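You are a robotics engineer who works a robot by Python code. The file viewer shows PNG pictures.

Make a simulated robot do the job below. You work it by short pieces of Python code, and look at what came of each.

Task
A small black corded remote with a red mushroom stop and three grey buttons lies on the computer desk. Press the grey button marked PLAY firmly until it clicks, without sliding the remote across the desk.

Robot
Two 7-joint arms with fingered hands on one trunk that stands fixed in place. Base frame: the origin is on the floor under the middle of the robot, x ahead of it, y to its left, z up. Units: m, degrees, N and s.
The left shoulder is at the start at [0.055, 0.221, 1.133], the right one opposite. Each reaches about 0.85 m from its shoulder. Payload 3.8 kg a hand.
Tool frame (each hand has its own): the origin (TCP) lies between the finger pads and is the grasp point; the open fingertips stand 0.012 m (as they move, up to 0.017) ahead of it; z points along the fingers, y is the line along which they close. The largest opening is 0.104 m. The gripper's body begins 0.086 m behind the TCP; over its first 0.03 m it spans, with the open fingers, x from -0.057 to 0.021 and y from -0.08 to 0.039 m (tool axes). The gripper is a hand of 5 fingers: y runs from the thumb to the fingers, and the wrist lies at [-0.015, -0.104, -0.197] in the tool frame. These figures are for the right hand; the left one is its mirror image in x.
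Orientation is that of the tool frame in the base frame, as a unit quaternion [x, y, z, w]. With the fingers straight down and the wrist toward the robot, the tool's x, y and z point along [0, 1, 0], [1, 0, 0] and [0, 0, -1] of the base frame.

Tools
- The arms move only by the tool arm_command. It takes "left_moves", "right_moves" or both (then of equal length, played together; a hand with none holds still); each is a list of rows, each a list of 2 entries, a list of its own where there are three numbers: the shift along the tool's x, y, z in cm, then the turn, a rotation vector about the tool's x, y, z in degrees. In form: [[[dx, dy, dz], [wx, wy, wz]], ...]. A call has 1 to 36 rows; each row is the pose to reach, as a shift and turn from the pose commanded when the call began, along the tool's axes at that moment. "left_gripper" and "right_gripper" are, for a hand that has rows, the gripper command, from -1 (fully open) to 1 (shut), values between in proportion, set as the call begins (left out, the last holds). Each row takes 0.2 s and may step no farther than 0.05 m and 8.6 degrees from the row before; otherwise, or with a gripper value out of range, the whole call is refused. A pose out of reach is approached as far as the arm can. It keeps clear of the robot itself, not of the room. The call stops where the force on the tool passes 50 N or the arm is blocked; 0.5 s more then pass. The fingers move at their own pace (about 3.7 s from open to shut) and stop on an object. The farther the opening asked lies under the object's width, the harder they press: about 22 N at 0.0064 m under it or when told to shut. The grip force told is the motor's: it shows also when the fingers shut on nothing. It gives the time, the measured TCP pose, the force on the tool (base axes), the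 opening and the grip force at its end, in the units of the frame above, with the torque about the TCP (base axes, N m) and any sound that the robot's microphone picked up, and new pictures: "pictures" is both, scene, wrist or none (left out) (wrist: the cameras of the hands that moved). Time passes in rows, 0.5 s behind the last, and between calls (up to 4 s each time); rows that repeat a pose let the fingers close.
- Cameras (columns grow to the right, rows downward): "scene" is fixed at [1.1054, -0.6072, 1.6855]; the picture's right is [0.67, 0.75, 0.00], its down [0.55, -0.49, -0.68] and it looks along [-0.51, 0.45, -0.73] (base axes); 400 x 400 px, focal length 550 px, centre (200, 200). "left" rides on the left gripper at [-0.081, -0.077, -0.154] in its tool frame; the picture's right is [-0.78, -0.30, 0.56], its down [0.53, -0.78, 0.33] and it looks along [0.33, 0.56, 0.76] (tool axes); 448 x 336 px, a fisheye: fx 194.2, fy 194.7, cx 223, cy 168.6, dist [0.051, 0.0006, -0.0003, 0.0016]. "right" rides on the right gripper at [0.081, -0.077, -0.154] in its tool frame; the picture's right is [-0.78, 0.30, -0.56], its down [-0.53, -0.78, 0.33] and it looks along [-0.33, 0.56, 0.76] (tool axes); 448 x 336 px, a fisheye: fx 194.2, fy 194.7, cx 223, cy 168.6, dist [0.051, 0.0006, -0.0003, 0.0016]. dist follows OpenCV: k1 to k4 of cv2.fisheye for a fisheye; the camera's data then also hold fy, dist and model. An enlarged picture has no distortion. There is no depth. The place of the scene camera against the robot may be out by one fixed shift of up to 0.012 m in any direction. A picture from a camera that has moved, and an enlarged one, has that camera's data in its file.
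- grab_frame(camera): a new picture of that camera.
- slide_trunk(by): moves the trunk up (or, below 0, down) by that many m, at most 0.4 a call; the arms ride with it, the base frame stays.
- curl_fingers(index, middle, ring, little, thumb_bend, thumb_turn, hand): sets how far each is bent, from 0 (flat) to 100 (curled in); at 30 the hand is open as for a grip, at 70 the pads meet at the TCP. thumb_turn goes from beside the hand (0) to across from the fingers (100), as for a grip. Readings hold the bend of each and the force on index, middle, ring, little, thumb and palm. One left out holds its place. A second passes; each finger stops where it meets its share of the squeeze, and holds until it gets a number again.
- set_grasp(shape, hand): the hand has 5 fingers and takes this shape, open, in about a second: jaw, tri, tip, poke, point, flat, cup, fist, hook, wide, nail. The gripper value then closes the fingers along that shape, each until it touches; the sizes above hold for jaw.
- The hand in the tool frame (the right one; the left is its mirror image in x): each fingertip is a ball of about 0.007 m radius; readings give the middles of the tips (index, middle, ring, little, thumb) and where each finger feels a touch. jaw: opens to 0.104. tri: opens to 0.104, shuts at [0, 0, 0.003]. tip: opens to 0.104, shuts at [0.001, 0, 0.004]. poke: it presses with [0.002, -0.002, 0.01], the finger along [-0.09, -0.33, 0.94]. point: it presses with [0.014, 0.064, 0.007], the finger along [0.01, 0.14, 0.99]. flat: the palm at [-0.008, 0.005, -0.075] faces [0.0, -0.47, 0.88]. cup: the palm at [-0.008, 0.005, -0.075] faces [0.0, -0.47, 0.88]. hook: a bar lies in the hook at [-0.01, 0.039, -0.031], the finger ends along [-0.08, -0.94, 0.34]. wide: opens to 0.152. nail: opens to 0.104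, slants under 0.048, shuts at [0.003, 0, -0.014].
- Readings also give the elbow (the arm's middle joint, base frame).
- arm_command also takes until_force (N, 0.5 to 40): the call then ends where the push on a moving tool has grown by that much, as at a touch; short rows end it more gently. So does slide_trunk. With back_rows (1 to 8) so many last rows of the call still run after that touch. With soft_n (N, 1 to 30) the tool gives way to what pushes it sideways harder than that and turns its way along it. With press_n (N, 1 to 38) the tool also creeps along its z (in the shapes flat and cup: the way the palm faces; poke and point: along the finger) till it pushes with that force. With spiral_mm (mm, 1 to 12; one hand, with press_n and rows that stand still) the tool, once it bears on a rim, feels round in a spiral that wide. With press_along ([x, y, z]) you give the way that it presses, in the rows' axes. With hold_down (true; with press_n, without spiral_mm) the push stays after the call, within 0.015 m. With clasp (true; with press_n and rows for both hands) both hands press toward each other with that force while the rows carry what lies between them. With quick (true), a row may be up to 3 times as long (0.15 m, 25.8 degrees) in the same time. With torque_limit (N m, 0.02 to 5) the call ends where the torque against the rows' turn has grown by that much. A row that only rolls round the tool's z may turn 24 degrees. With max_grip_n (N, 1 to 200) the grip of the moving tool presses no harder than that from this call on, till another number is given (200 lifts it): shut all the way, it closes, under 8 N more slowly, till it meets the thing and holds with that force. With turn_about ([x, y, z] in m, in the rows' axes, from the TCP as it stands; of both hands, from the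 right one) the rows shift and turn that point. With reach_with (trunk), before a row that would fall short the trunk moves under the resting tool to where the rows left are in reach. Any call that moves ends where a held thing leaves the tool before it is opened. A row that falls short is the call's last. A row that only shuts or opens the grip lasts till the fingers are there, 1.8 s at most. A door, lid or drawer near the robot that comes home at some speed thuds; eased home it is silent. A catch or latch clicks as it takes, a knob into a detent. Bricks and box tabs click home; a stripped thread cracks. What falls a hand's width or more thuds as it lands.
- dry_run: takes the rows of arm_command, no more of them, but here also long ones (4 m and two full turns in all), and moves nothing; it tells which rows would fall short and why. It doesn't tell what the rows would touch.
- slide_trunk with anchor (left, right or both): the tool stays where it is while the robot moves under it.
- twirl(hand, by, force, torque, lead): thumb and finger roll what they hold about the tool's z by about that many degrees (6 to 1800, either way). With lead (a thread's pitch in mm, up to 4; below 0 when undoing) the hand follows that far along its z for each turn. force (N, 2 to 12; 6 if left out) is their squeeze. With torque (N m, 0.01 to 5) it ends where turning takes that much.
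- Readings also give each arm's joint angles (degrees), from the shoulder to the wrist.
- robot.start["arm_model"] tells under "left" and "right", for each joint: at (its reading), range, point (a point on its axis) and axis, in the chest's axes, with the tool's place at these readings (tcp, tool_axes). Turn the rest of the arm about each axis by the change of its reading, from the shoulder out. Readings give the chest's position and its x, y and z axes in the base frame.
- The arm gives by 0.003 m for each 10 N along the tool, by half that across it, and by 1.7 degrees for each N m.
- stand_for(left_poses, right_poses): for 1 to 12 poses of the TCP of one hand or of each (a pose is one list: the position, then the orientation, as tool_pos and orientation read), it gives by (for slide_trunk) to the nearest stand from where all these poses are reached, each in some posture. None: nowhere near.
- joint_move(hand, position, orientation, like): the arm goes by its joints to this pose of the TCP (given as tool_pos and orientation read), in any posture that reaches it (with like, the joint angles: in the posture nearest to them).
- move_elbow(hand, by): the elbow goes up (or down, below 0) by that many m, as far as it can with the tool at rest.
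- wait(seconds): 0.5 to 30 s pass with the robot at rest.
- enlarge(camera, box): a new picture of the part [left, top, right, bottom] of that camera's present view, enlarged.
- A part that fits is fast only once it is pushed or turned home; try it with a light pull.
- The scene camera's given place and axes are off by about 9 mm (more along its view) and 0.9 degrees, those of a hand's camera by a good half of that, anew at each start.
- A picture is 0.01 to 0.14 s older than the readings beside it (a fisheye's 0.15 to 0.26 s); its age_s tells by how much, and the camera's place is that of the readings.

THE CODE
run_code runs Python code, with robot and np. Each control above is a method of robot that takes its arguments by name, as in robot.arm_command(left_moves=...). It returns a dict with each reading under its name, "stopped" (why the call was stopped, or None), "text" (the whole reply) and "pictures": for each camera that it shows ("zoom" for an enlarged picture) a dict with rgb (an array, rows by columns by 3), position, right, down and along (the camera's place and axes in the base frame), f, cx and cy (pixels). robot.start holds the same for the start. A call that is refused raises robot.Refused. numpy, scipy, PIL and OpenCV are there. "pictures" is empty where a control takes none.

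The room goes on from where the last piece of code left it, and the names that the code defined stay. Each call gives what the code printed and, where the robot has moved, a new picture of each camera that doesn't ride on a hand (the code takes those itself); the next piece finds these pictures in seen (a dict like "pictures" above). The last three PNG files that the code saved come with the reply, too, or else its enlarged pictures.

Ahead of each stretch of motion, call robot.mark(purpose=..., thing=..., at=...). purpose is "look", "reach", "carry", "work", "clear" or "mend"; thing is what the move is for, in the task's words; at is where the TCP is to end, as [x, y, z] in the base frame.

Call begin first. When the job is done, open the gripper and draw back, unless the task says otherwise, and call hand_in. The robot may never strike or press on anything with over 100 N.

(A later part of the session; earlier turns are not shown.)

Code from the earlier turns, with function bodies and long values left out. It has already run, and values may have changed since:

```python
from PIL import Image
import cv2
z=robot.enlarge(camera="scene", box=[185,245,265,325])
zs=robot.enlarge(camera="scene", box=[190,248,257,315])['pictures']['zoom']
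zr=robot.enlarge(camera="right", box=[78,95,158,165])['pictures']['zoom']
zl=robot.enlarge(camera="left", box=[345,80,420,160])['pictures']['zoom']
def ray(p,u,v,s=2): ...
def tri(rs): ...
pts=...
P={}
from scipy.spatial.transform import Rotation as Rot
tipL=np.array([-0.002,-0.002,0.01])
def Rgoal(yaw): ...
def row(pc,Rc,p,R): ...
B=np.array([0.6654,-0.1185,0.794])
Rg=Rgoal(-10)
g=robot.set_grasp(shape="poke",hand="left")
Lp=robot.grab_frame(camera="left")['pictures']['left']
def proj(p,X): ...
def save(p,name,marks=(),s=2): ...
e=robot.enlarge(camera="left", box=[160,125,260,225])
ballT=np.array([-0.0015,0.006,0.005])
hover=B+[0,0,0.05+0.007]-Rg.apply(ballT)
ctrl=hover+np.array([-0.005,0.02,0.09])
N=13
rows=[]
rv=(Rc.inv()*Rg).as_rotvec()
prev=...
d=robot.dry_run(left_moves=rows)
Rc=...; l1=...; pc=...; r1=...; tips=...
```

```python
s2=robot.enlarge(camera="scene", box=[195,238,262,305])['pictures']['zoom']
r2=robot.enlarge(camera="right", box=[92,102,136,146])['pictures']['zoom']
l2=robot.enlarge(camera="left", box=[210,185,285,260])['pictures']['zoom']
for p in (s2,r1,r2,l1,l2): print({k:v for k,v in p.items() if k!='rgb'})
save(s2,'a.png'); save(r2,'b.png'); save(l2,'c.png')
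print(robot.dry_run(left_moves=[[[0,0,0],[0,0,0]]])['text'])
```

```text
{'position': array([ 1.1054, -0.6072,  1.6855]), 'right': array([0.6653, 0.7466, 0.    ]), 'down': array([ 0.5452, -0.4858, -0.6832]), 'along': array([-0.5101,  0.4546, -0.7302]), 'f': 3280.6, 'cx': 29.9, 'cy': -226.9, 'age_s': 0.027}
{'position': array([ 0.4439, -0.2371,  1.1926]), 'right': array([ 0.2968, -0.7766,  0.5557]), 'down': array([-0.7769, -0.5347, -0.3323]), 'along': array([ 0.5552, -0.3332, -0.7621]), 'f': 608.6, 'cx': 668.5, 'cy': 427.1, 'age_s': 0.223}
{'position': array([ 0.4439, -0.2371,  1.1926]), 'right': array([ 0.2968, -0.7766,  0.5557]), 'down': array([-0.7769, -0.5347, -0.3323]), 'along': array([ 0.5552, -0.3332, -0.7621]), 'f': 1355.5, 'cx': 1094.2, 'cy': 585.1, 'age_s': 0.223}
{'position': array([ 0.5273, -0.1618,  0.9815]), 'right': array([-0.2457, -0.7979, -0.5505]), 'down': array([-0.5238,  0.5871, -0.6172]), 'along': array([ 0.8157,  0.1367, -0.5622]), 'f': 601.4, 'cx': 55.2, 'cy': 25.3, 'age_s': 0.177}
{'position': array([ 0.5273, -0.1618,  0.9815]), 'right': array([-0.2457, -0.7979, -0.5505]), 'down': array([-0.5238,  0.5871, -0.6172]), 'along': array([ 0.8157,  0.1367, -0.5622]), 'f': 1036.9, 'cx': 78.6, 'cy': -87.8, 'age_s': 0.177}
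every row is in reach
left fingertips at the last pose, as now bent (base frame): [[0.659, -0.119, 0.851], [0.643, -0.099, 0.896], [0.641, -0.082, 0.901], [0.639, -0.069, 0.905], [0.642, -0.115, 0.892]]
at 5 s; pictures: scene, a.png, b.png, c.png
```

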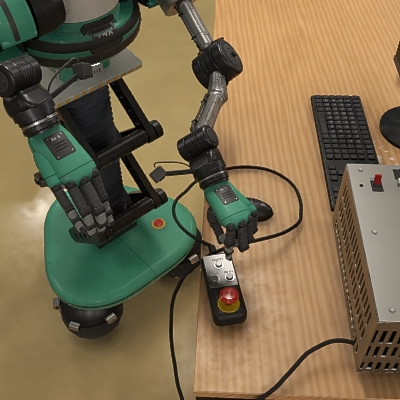

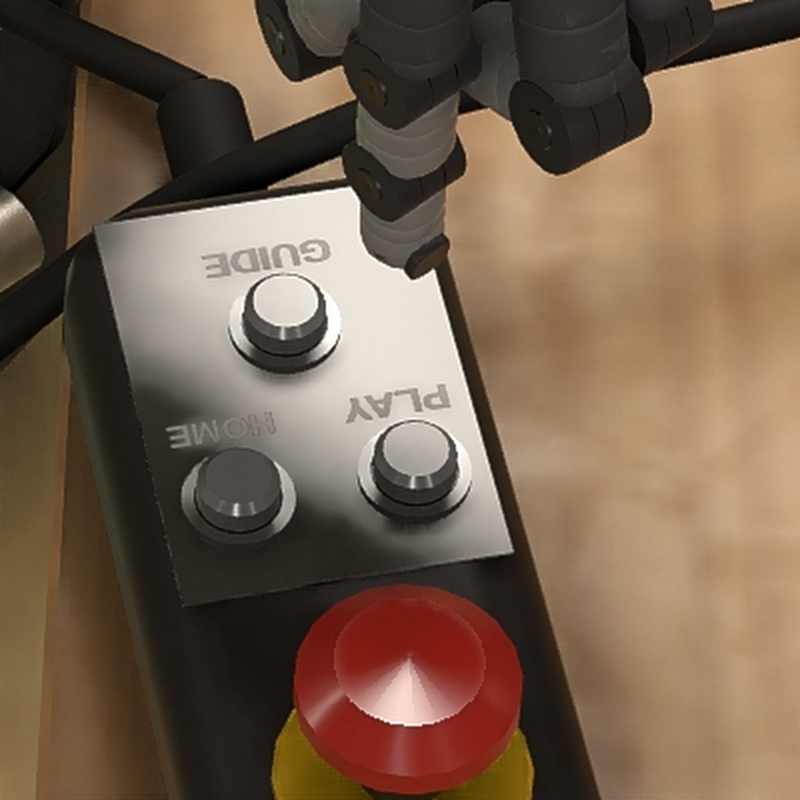

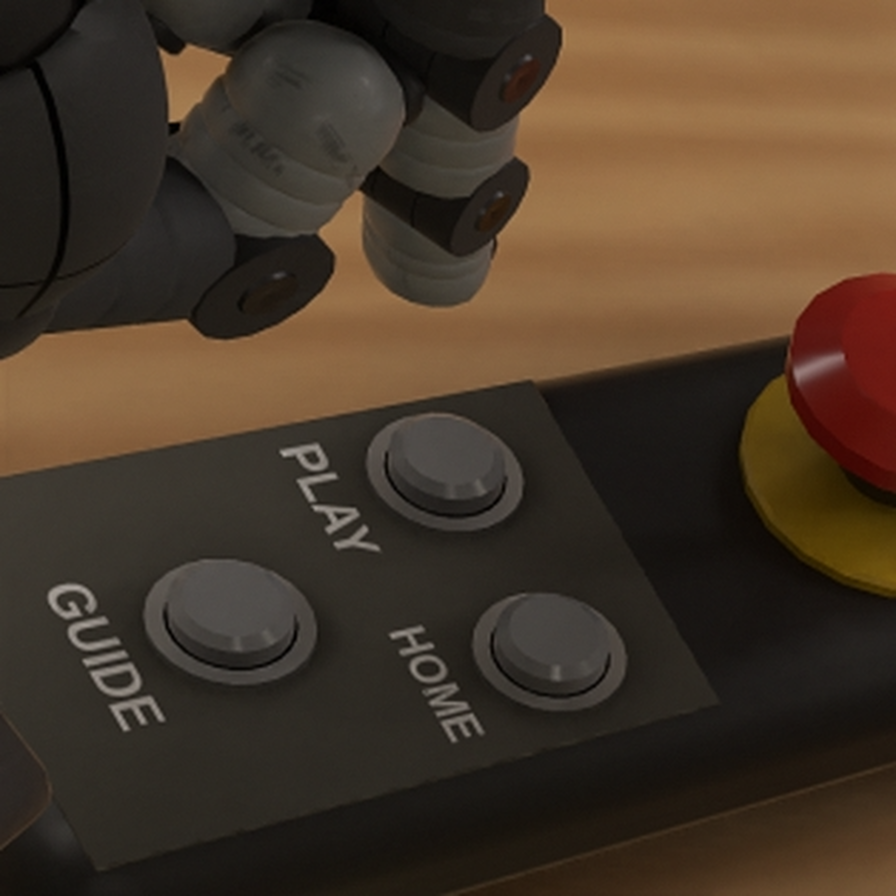

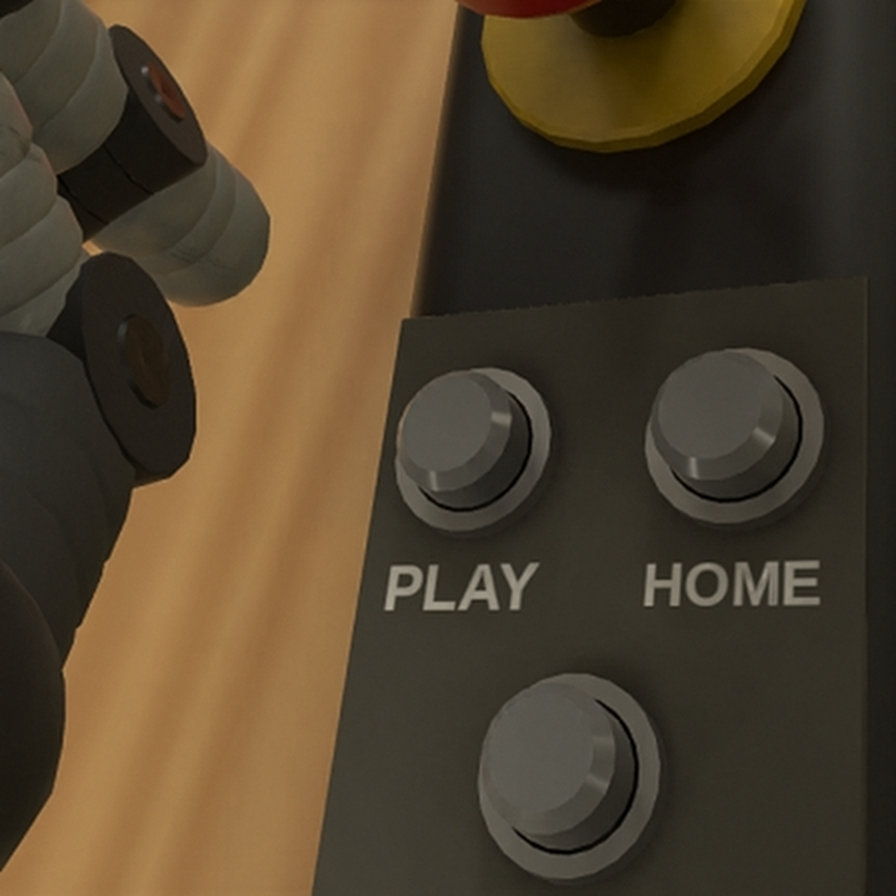

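```python
from scipy.optimize import least_squares
obs=[]
for k,v in pts.items():
    for c,p,uv in zip((0,1,2),(zs,zr,zl),v): obs.append((k,c,p,uv))
for k,uv in dict(play=(415,448),home=(239,474),guide=(285,300),mush=(409,661),tip=(402,226),dip=(369,185),pip=(371,90)).items(): obs.append((k,0,s2,uv))
for k,uv in dict(play=(443,451),home=(552,630),guide=(229,598),c_play_top=(533,380),c_home_top=(719,703),c_home_bot=(99,869),tip=(428,250),dip=(496,209),pip=(523,76)).items(): obs.append((k,1,r2,uv))
for k,uv in dict(play=(447,422),home=(706,407),guide=(537,753),c_play_top=(402,320),c_home_top=(868,276),tip=(203,236),dip=(168,92)).items(): obs.append((k,2,l2,uv))
names=sorted({o[0] for o in obs})
tipK=np.array([0.659,-0.119,0.851])
X0=np.array([P.get(n,tipK) for n in names])
def res(x):
    cp=x[:18].reshape(3,6); X=x[18:].reshape(-1,3); out=[]
    for k,c,p,uv in obs:
        M=np.array([p['right'],p['down'],p['along']])
        d=Rot.from_rotvec(cp[c,3:]).apply(M@(X[names.index(k)]-p['position'])-cp[c,:3])
        o,dr=ray(p,*uv); dr=M@dr; dr/=np.linalg.norm(dr)
        out+=list(np.cross(d,dr)/(0.001 if k=='tip' else 0.0005))
    for c,(a,b) in enumerate(((0.009,0.9),(0.004,0.5),(0.004,0.5))):
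        out+=list(cp[c,:3]/a)+list(cp[c,3:]/np.radians(b))
    out+=list((X[names.index('tip')]-tipK)/0.001)
    return np.array(out)
sol=least_squares(res,np.r_[np.zeros(18),X0.ravel()])
X=dict(zip(names,sol.x[18:].reshape(-1,3)))
print(sol.cost); print(sol.x[:18].reshape(3,6).round(4))
for n in names: print(n,X[n].round(4))
print('play-tip',(X['play']-X['tip']).round(4))
ballT=np.array([-0.0028,0.0,0.0032]); print('commanded tip',hover+Rg.apply(ballT))
```

```text
12.951228505609643
[[ 0.0075 -0.0119 -0.002  -0.0081 -0.0059 -0.0093]
 [ 0.0034  0.0027 -0.0011 -0.0053  0.0001 -0.0102]
 [ 0.0014 -0.0024 -0.003   0.0099  0.0004  0.0057]]
c_home_bot [ 0.5912 -0.1237  0.7903]
c_home_top [ 0.6592 -0.1659  0.79  ]
c_play_bot [ 0.6209 -0.0762  0.7899]
c_play_top [ 0.6889 -0.1184  0.7901]
dip [ 0.659  -0.1263  0.8675]
guide [ 0.6296 -0.1144  0.7981]
home [ 0.6506 -0.1451  0.798 ]
mush [ 0.7078 -0.1632  0.8245]
pip [ 0.6596 -0.1274  0.8935]
play [ 0.6663 -0.1196  0.7979]
tip [ 0.6592 -0.1188  0.8508]
play-tip [ 0.0071 -0.0008 -0.0529]
commanded tip [ 0.65900568 -0.11861583  0.85082905]
at 5 s; pictures: none, as the robot has not moved
```

```python
B=X['play'].copy()
pre=B+[0,0,0.015]-Rg.apply(ballT)
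dv=pre-hover
rows=[row(hover,Rg,hover+dv*np.array([a,a,b]),Rg) for a,b in ((0.3,0.15),(0.75,0.5),(1,0.85),(1,1))]
robot.mark(purpose="reach",thing="grey button marked PLAY",at=pre.round(4).tolist())
m=robot.arm_command(left_moves=rows)
def show(m): print('\n'.join(t for t in m['text'].split('\n') if not t.startswith(('right_','chest','trunk')))); print('stopped',m['stopped'])
show(m); print(pre)
pc=np.array(m['left_tool_pos']); Rc=Rot.from_quat(m['left_orientation'])
print(pc+Rc.apply(m['left_fingertips'][0]))
def look():
    s_=robot.enlarge(camera="scene", box=[195,238,262,305])['pictures']['zoom']
    r_=robot.enlarge(camera="right", box=[92,102,136,146])['pictures']['zoom']
    l_=robot.enlarge(camera="left", box=[200,175,275,250])['pictures']['zoom']
    save(s_,'a.png'); save(r_,'b.png'); save(l_,'c.png')
    return s_,r_,l_
s3,r3,l3=look()
```

```text
clock: 5.9
left_tool_pos: [0.6668, -0.1163, 0.8162]
left_orientation: [0.752, 0.635, 0.074, 0.158]
left_contact_force: [0.5, -0.3, 0.3]
left_ft_torque: [0.01, -0.01, -0.02]
left_opening: 0.0
left_grasp_force: 0.0
left_shape: poke
left_bend: [71.0, 93.0, 95.0, 96.0, 100.0, 100.0]
left_finger forces: [0.0, 0.0, 0.0, 0.0, 0.1, 0.0]
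left_fingertips: [[-0.0031, -0.0005, 0.0029], [0.0083, -0.0038, -0.047], [0.0248, -0.0067, -0.0549], [0.0362, -0.0085, -0.0606], [-0.0054, -0.0043, -0.0413]]
left_joint angles: [60.5, -1.5, -60.2, 62.8, 1.8, -51.7, 57.0]
left_elbow: [0.2922, 0.1871, 0.9618]
left joints allow a turn about the tool's z of: [40.0, -50.0]
stopped None
[ 0.66585962 -0.1164366   0.81564841]
[ 0.66667526 -0.11968112  0.81358801]
at 6 s; pictures: scene, a.png, b.png, c.png
```

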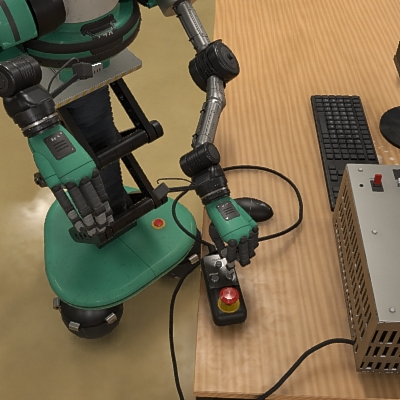

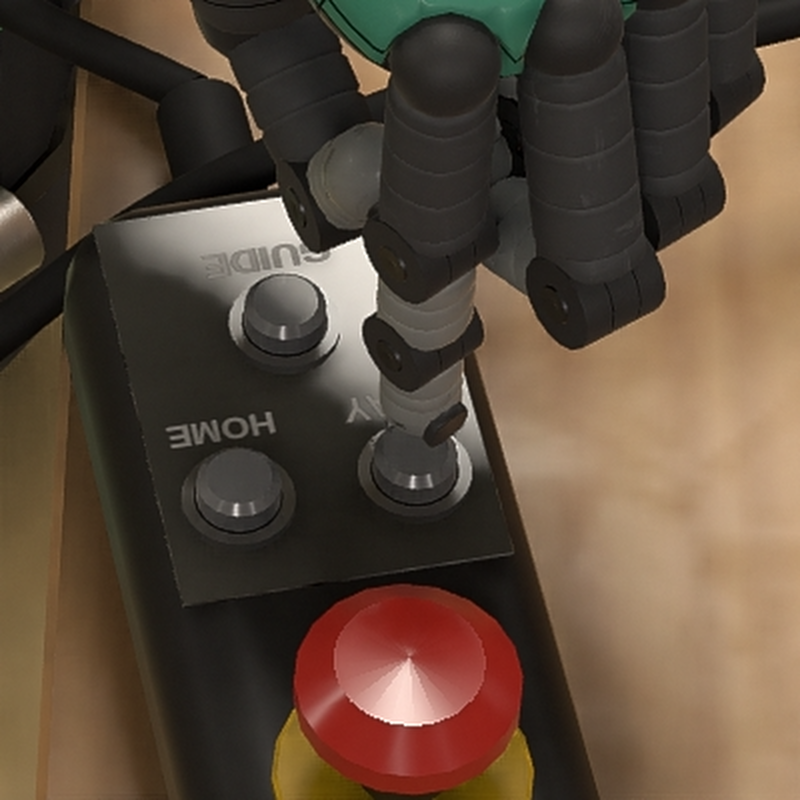

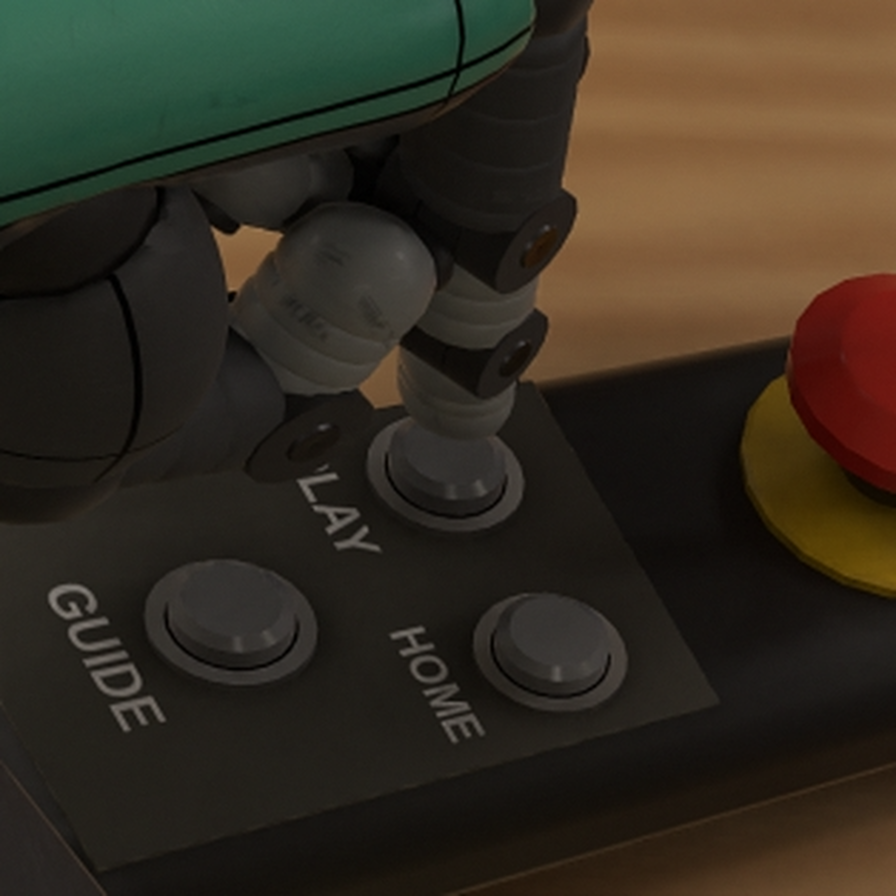

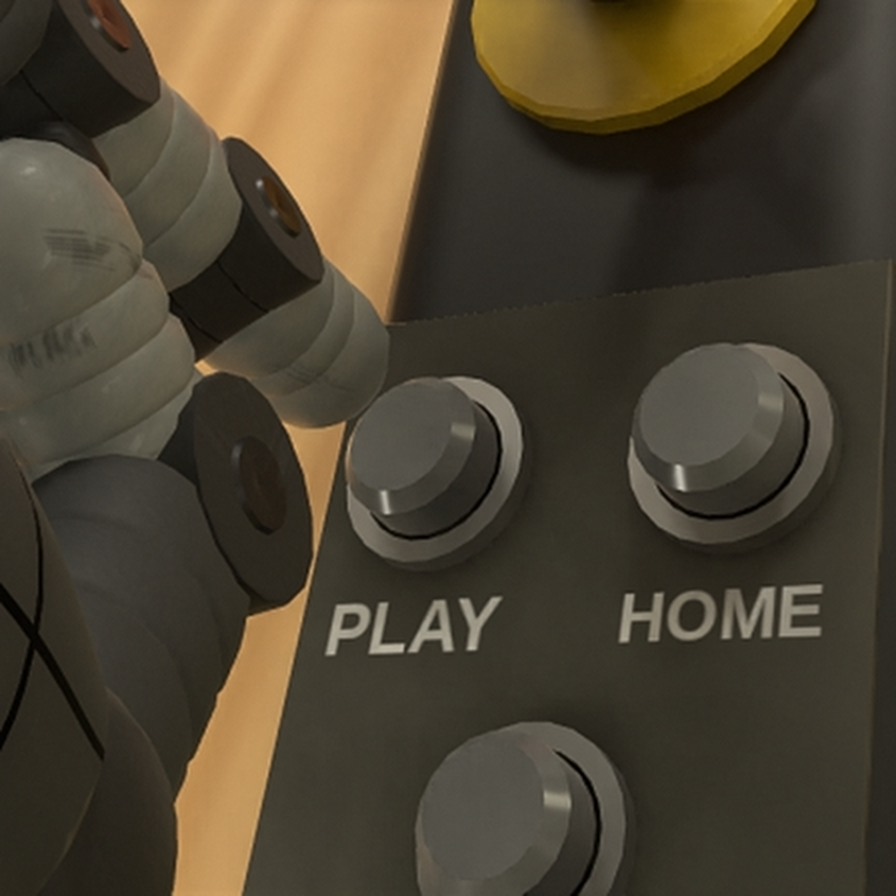

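```python
depths=[0.003,0.006,0.008]+list(np.arange(0.009,0.0181,0.001))
rows=[row(pre,Rg,pre+np.array([-0.0003,-0.0002,-d_]),Rg) for d_ in depths]
robot.mark(purpose="work",thing="grey button marked PLAY",at=(pre+[0,0,-0.012]).round(4).tolist())
m=robot.arm_command(left_moves=rows,until_force=10)
show(m)
pc=np.array(m['left_tool_pos']); Rc=Rot.from_quat(m['left_orientation'])
print(pc+Rc.apply(m['left_fingertips'][0]))
s4,r4,l4=look()
```

```text
clock: 9.1
left_tool_pos: [0.6672, -0.1173, 0.8026]
left_orientation: [0.753, 0.634, 0.074, 0.161]
left_contact_force: [-0.6, 1.2, 7.7]
left_ft_torque: [-0.06, -0.01, 0.02]
left_opening: 0.0
left_grasp_force: 0.1
left_shape: poke
left_bend: [71.0, 93.0, 95.0, 96.0, 100.0, 100.0]
left_finger forces: [8.8, 0.0, 0.0, 0.0, 0.1, 0.1]
left_fingertips: [[-0.0015, 0.0005, 0.002], [0.0083, -0.0038, -0.047], [0.0248, -0.0067, -0.0549], [0.0362, -0.0085, -0.0606], [-0.0054, -0.0043, -0.0413]]
left_touch: [[-0.0014, -0.0003, 0.0082], -, -, -, -]
left_joint angles: [61.7, -1.0, -64.1, 60.8, 2.3, -49.5, 60.9]
left_elbow: [0.2934, 0.1886, 0.9662]
left joints allow a turn about the tool's z of: [40.0, -50.0]
heard: click
stopped None
[ 0.66801813 -0.11913686  0.80103264]
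at 9 s; pictures: scene, a.png, b.png, c.png
```

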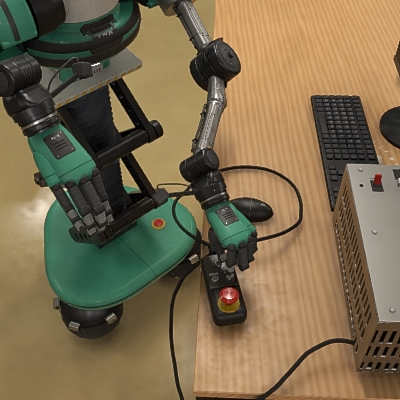

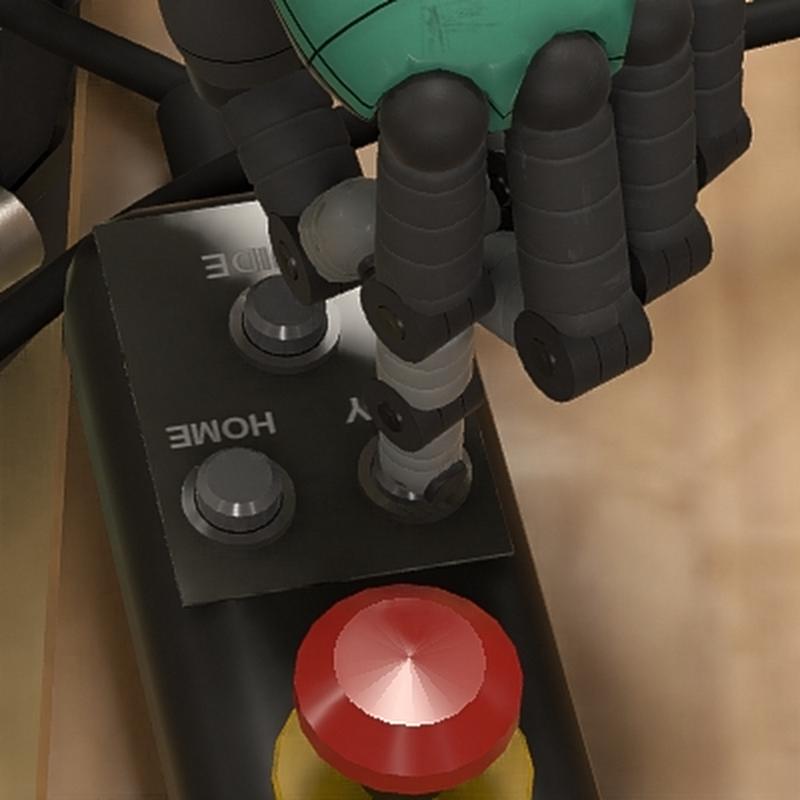

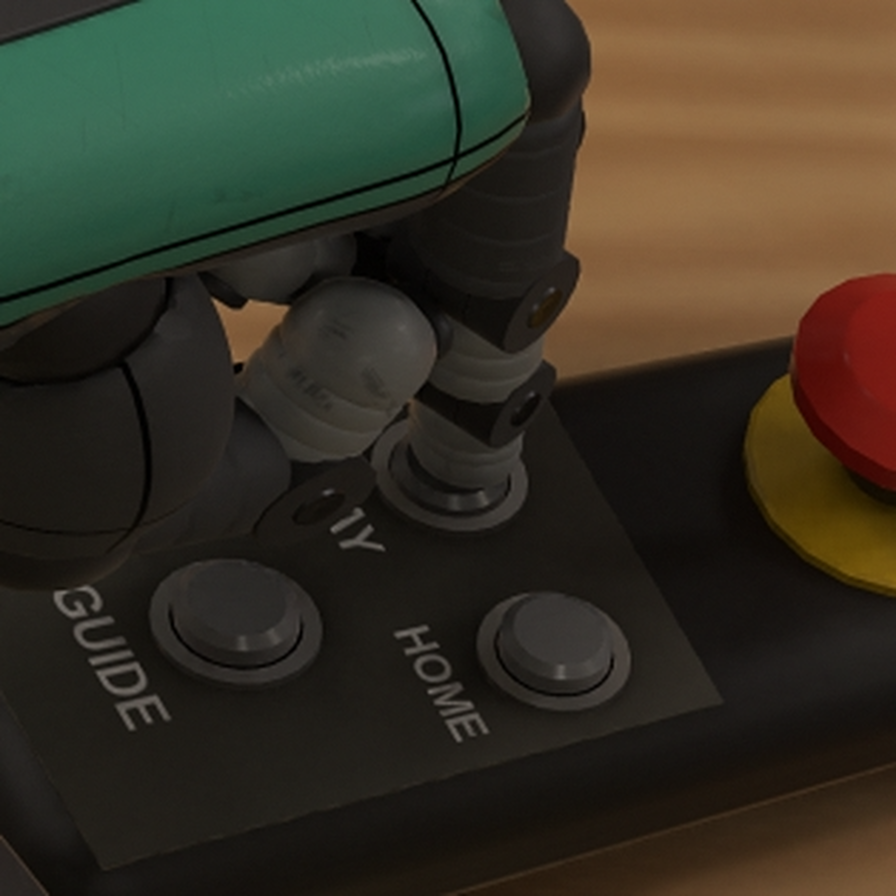

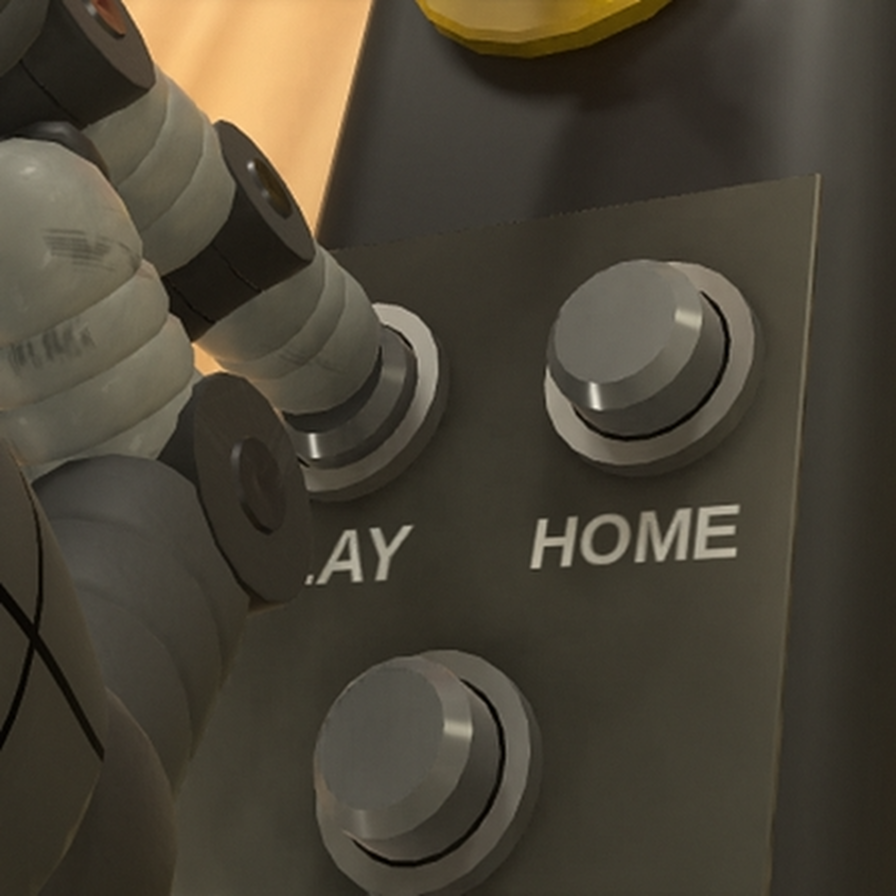

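```python
cur=pre+np.array([-0.0003,-0.0002,-0.018])
offs=[(0,0,0.008),(0,0,0.022),(-0.001,0.001,0.048),(-0.007,0.008,0.083),(-0.018,0.022,0.118),(-0.031,0.04,0.144),(-0.04,0.053,0.157),(-0.043,0.057,0.16)]
rows=[row(cur,Rg,cur+np.array(o),Rg) for o in offs]
d=robot.dry_run(left_moves=rows); print(d['text'])
robot.mark(purpose="clear",thing="grey button marked PLAY",at=(cur+offs[-1]).round(4).tolist())
m=robot.arm_command(left_moves=rows); show(m)
if m['stopped'] is None:
    g=robot.set_grasp(shape="jaw",hand="left"); show(g)
zf=robot.enlarge(camera="scene", box=[185,245,265,325])['pictures']['zoom']
Image.fromarray(np.hstack([z['pictures']['zoom']['rgb'],zf['rgb']])).resize((1400,700),Image.LANCZOS).save('cmp.png')
```

```text
every row is in reach
left fingertips at the last pose, as now bent (base frame): [[0.625, -0.062, 0.955], [0.607, -0.043, 1.0], [0.605, -0.026, 1.005], [0.603, -0.013, 1.009], [0.606, -0.059, 0.995]]
clock: 11.0
left_tool_pos: [0.6245, -0.0599, 0.9563]
left_orientation: [0.753, 0.635, 0.073, 0.159]
left_contact_force: [-0.1, -0.6, 0.0]
left_ft_torque: [-0.01, 0.0, 0.03]
left_opening: 0.0
left_grasp_force: 0.1
left_shape: poke
left_bend: [71.0, 93.0, 95.0, 96.0, 100.0, 100.0]
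left_finger forces: [0.0, 0.0, 0.1, 0.0, 0.0, 0.0]
left_fingertips: [[-0.0015, 0.0005, 0.002], [0.0083, -0.0038, -0.047], [0.0248, -0.0067, -0.0549], [0.0362, -0.0085, -0.0606], [-0.0054, -0.0043, -0.0413]]
left_joint angles: [66.0, 12.7, -55.7, 93.1, 15.1, -73.7, 52.4]
left_elbow: [0.3056, 0.2595, 0.9894]
left joints allow a turn about the tool's z of: [120.0, -100.0]
stopped None
clock: 11.9
left_tool_pos: [0.6247, -0.0607, 0.9578]
left_orientation: [0.753, 0.635, 0.073, 0.159]
left_contact_force: [0.0, -0.3, 0.3]
left_ft_torque: [0.02, 0.01, -0.02]
left_opening: 0.0955
left_grasp_force: 0.1
left_shape: jaw
left_bend: [34.0, 33.0, 36.0, 39.0, 35.0, 98.0]
left_finger forces: [0.0, 0.0, 0.0, 0.1, 0.0, 0.0]
left_fingertips: [[-0.0052, 0.0501, 0.0049], [0.0107, 0.0561, 0.0039], [0.0271, 0.0523, 0.0021], [0.0439, 0.049, -0.0145], [0.0006, -0.0555, 0.0035]]
left_joint angles: [66.1, 12.5, -55.7, 92.9, 15.2, -73.7, 52.3]
left_elbow: [0.3094, 0.2637, 0.988]
stopped None
at 12 s; pictures: scene, cmp.png
```

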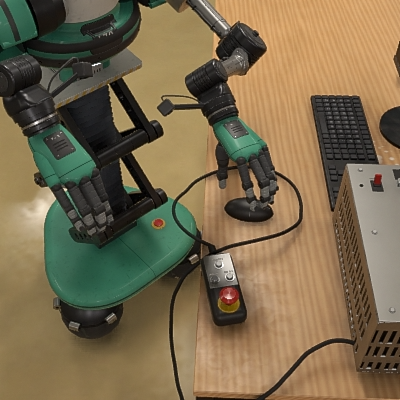

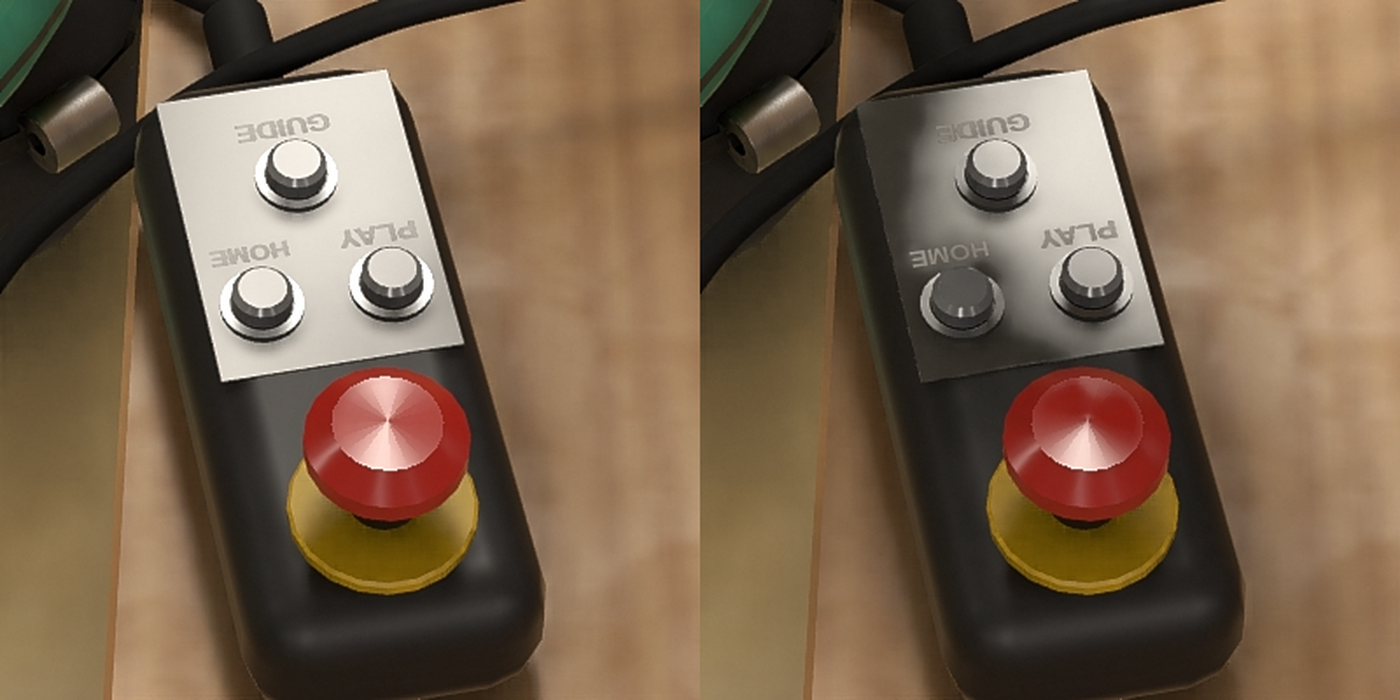

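Request:
hand_in()

```text
Handed in.
```

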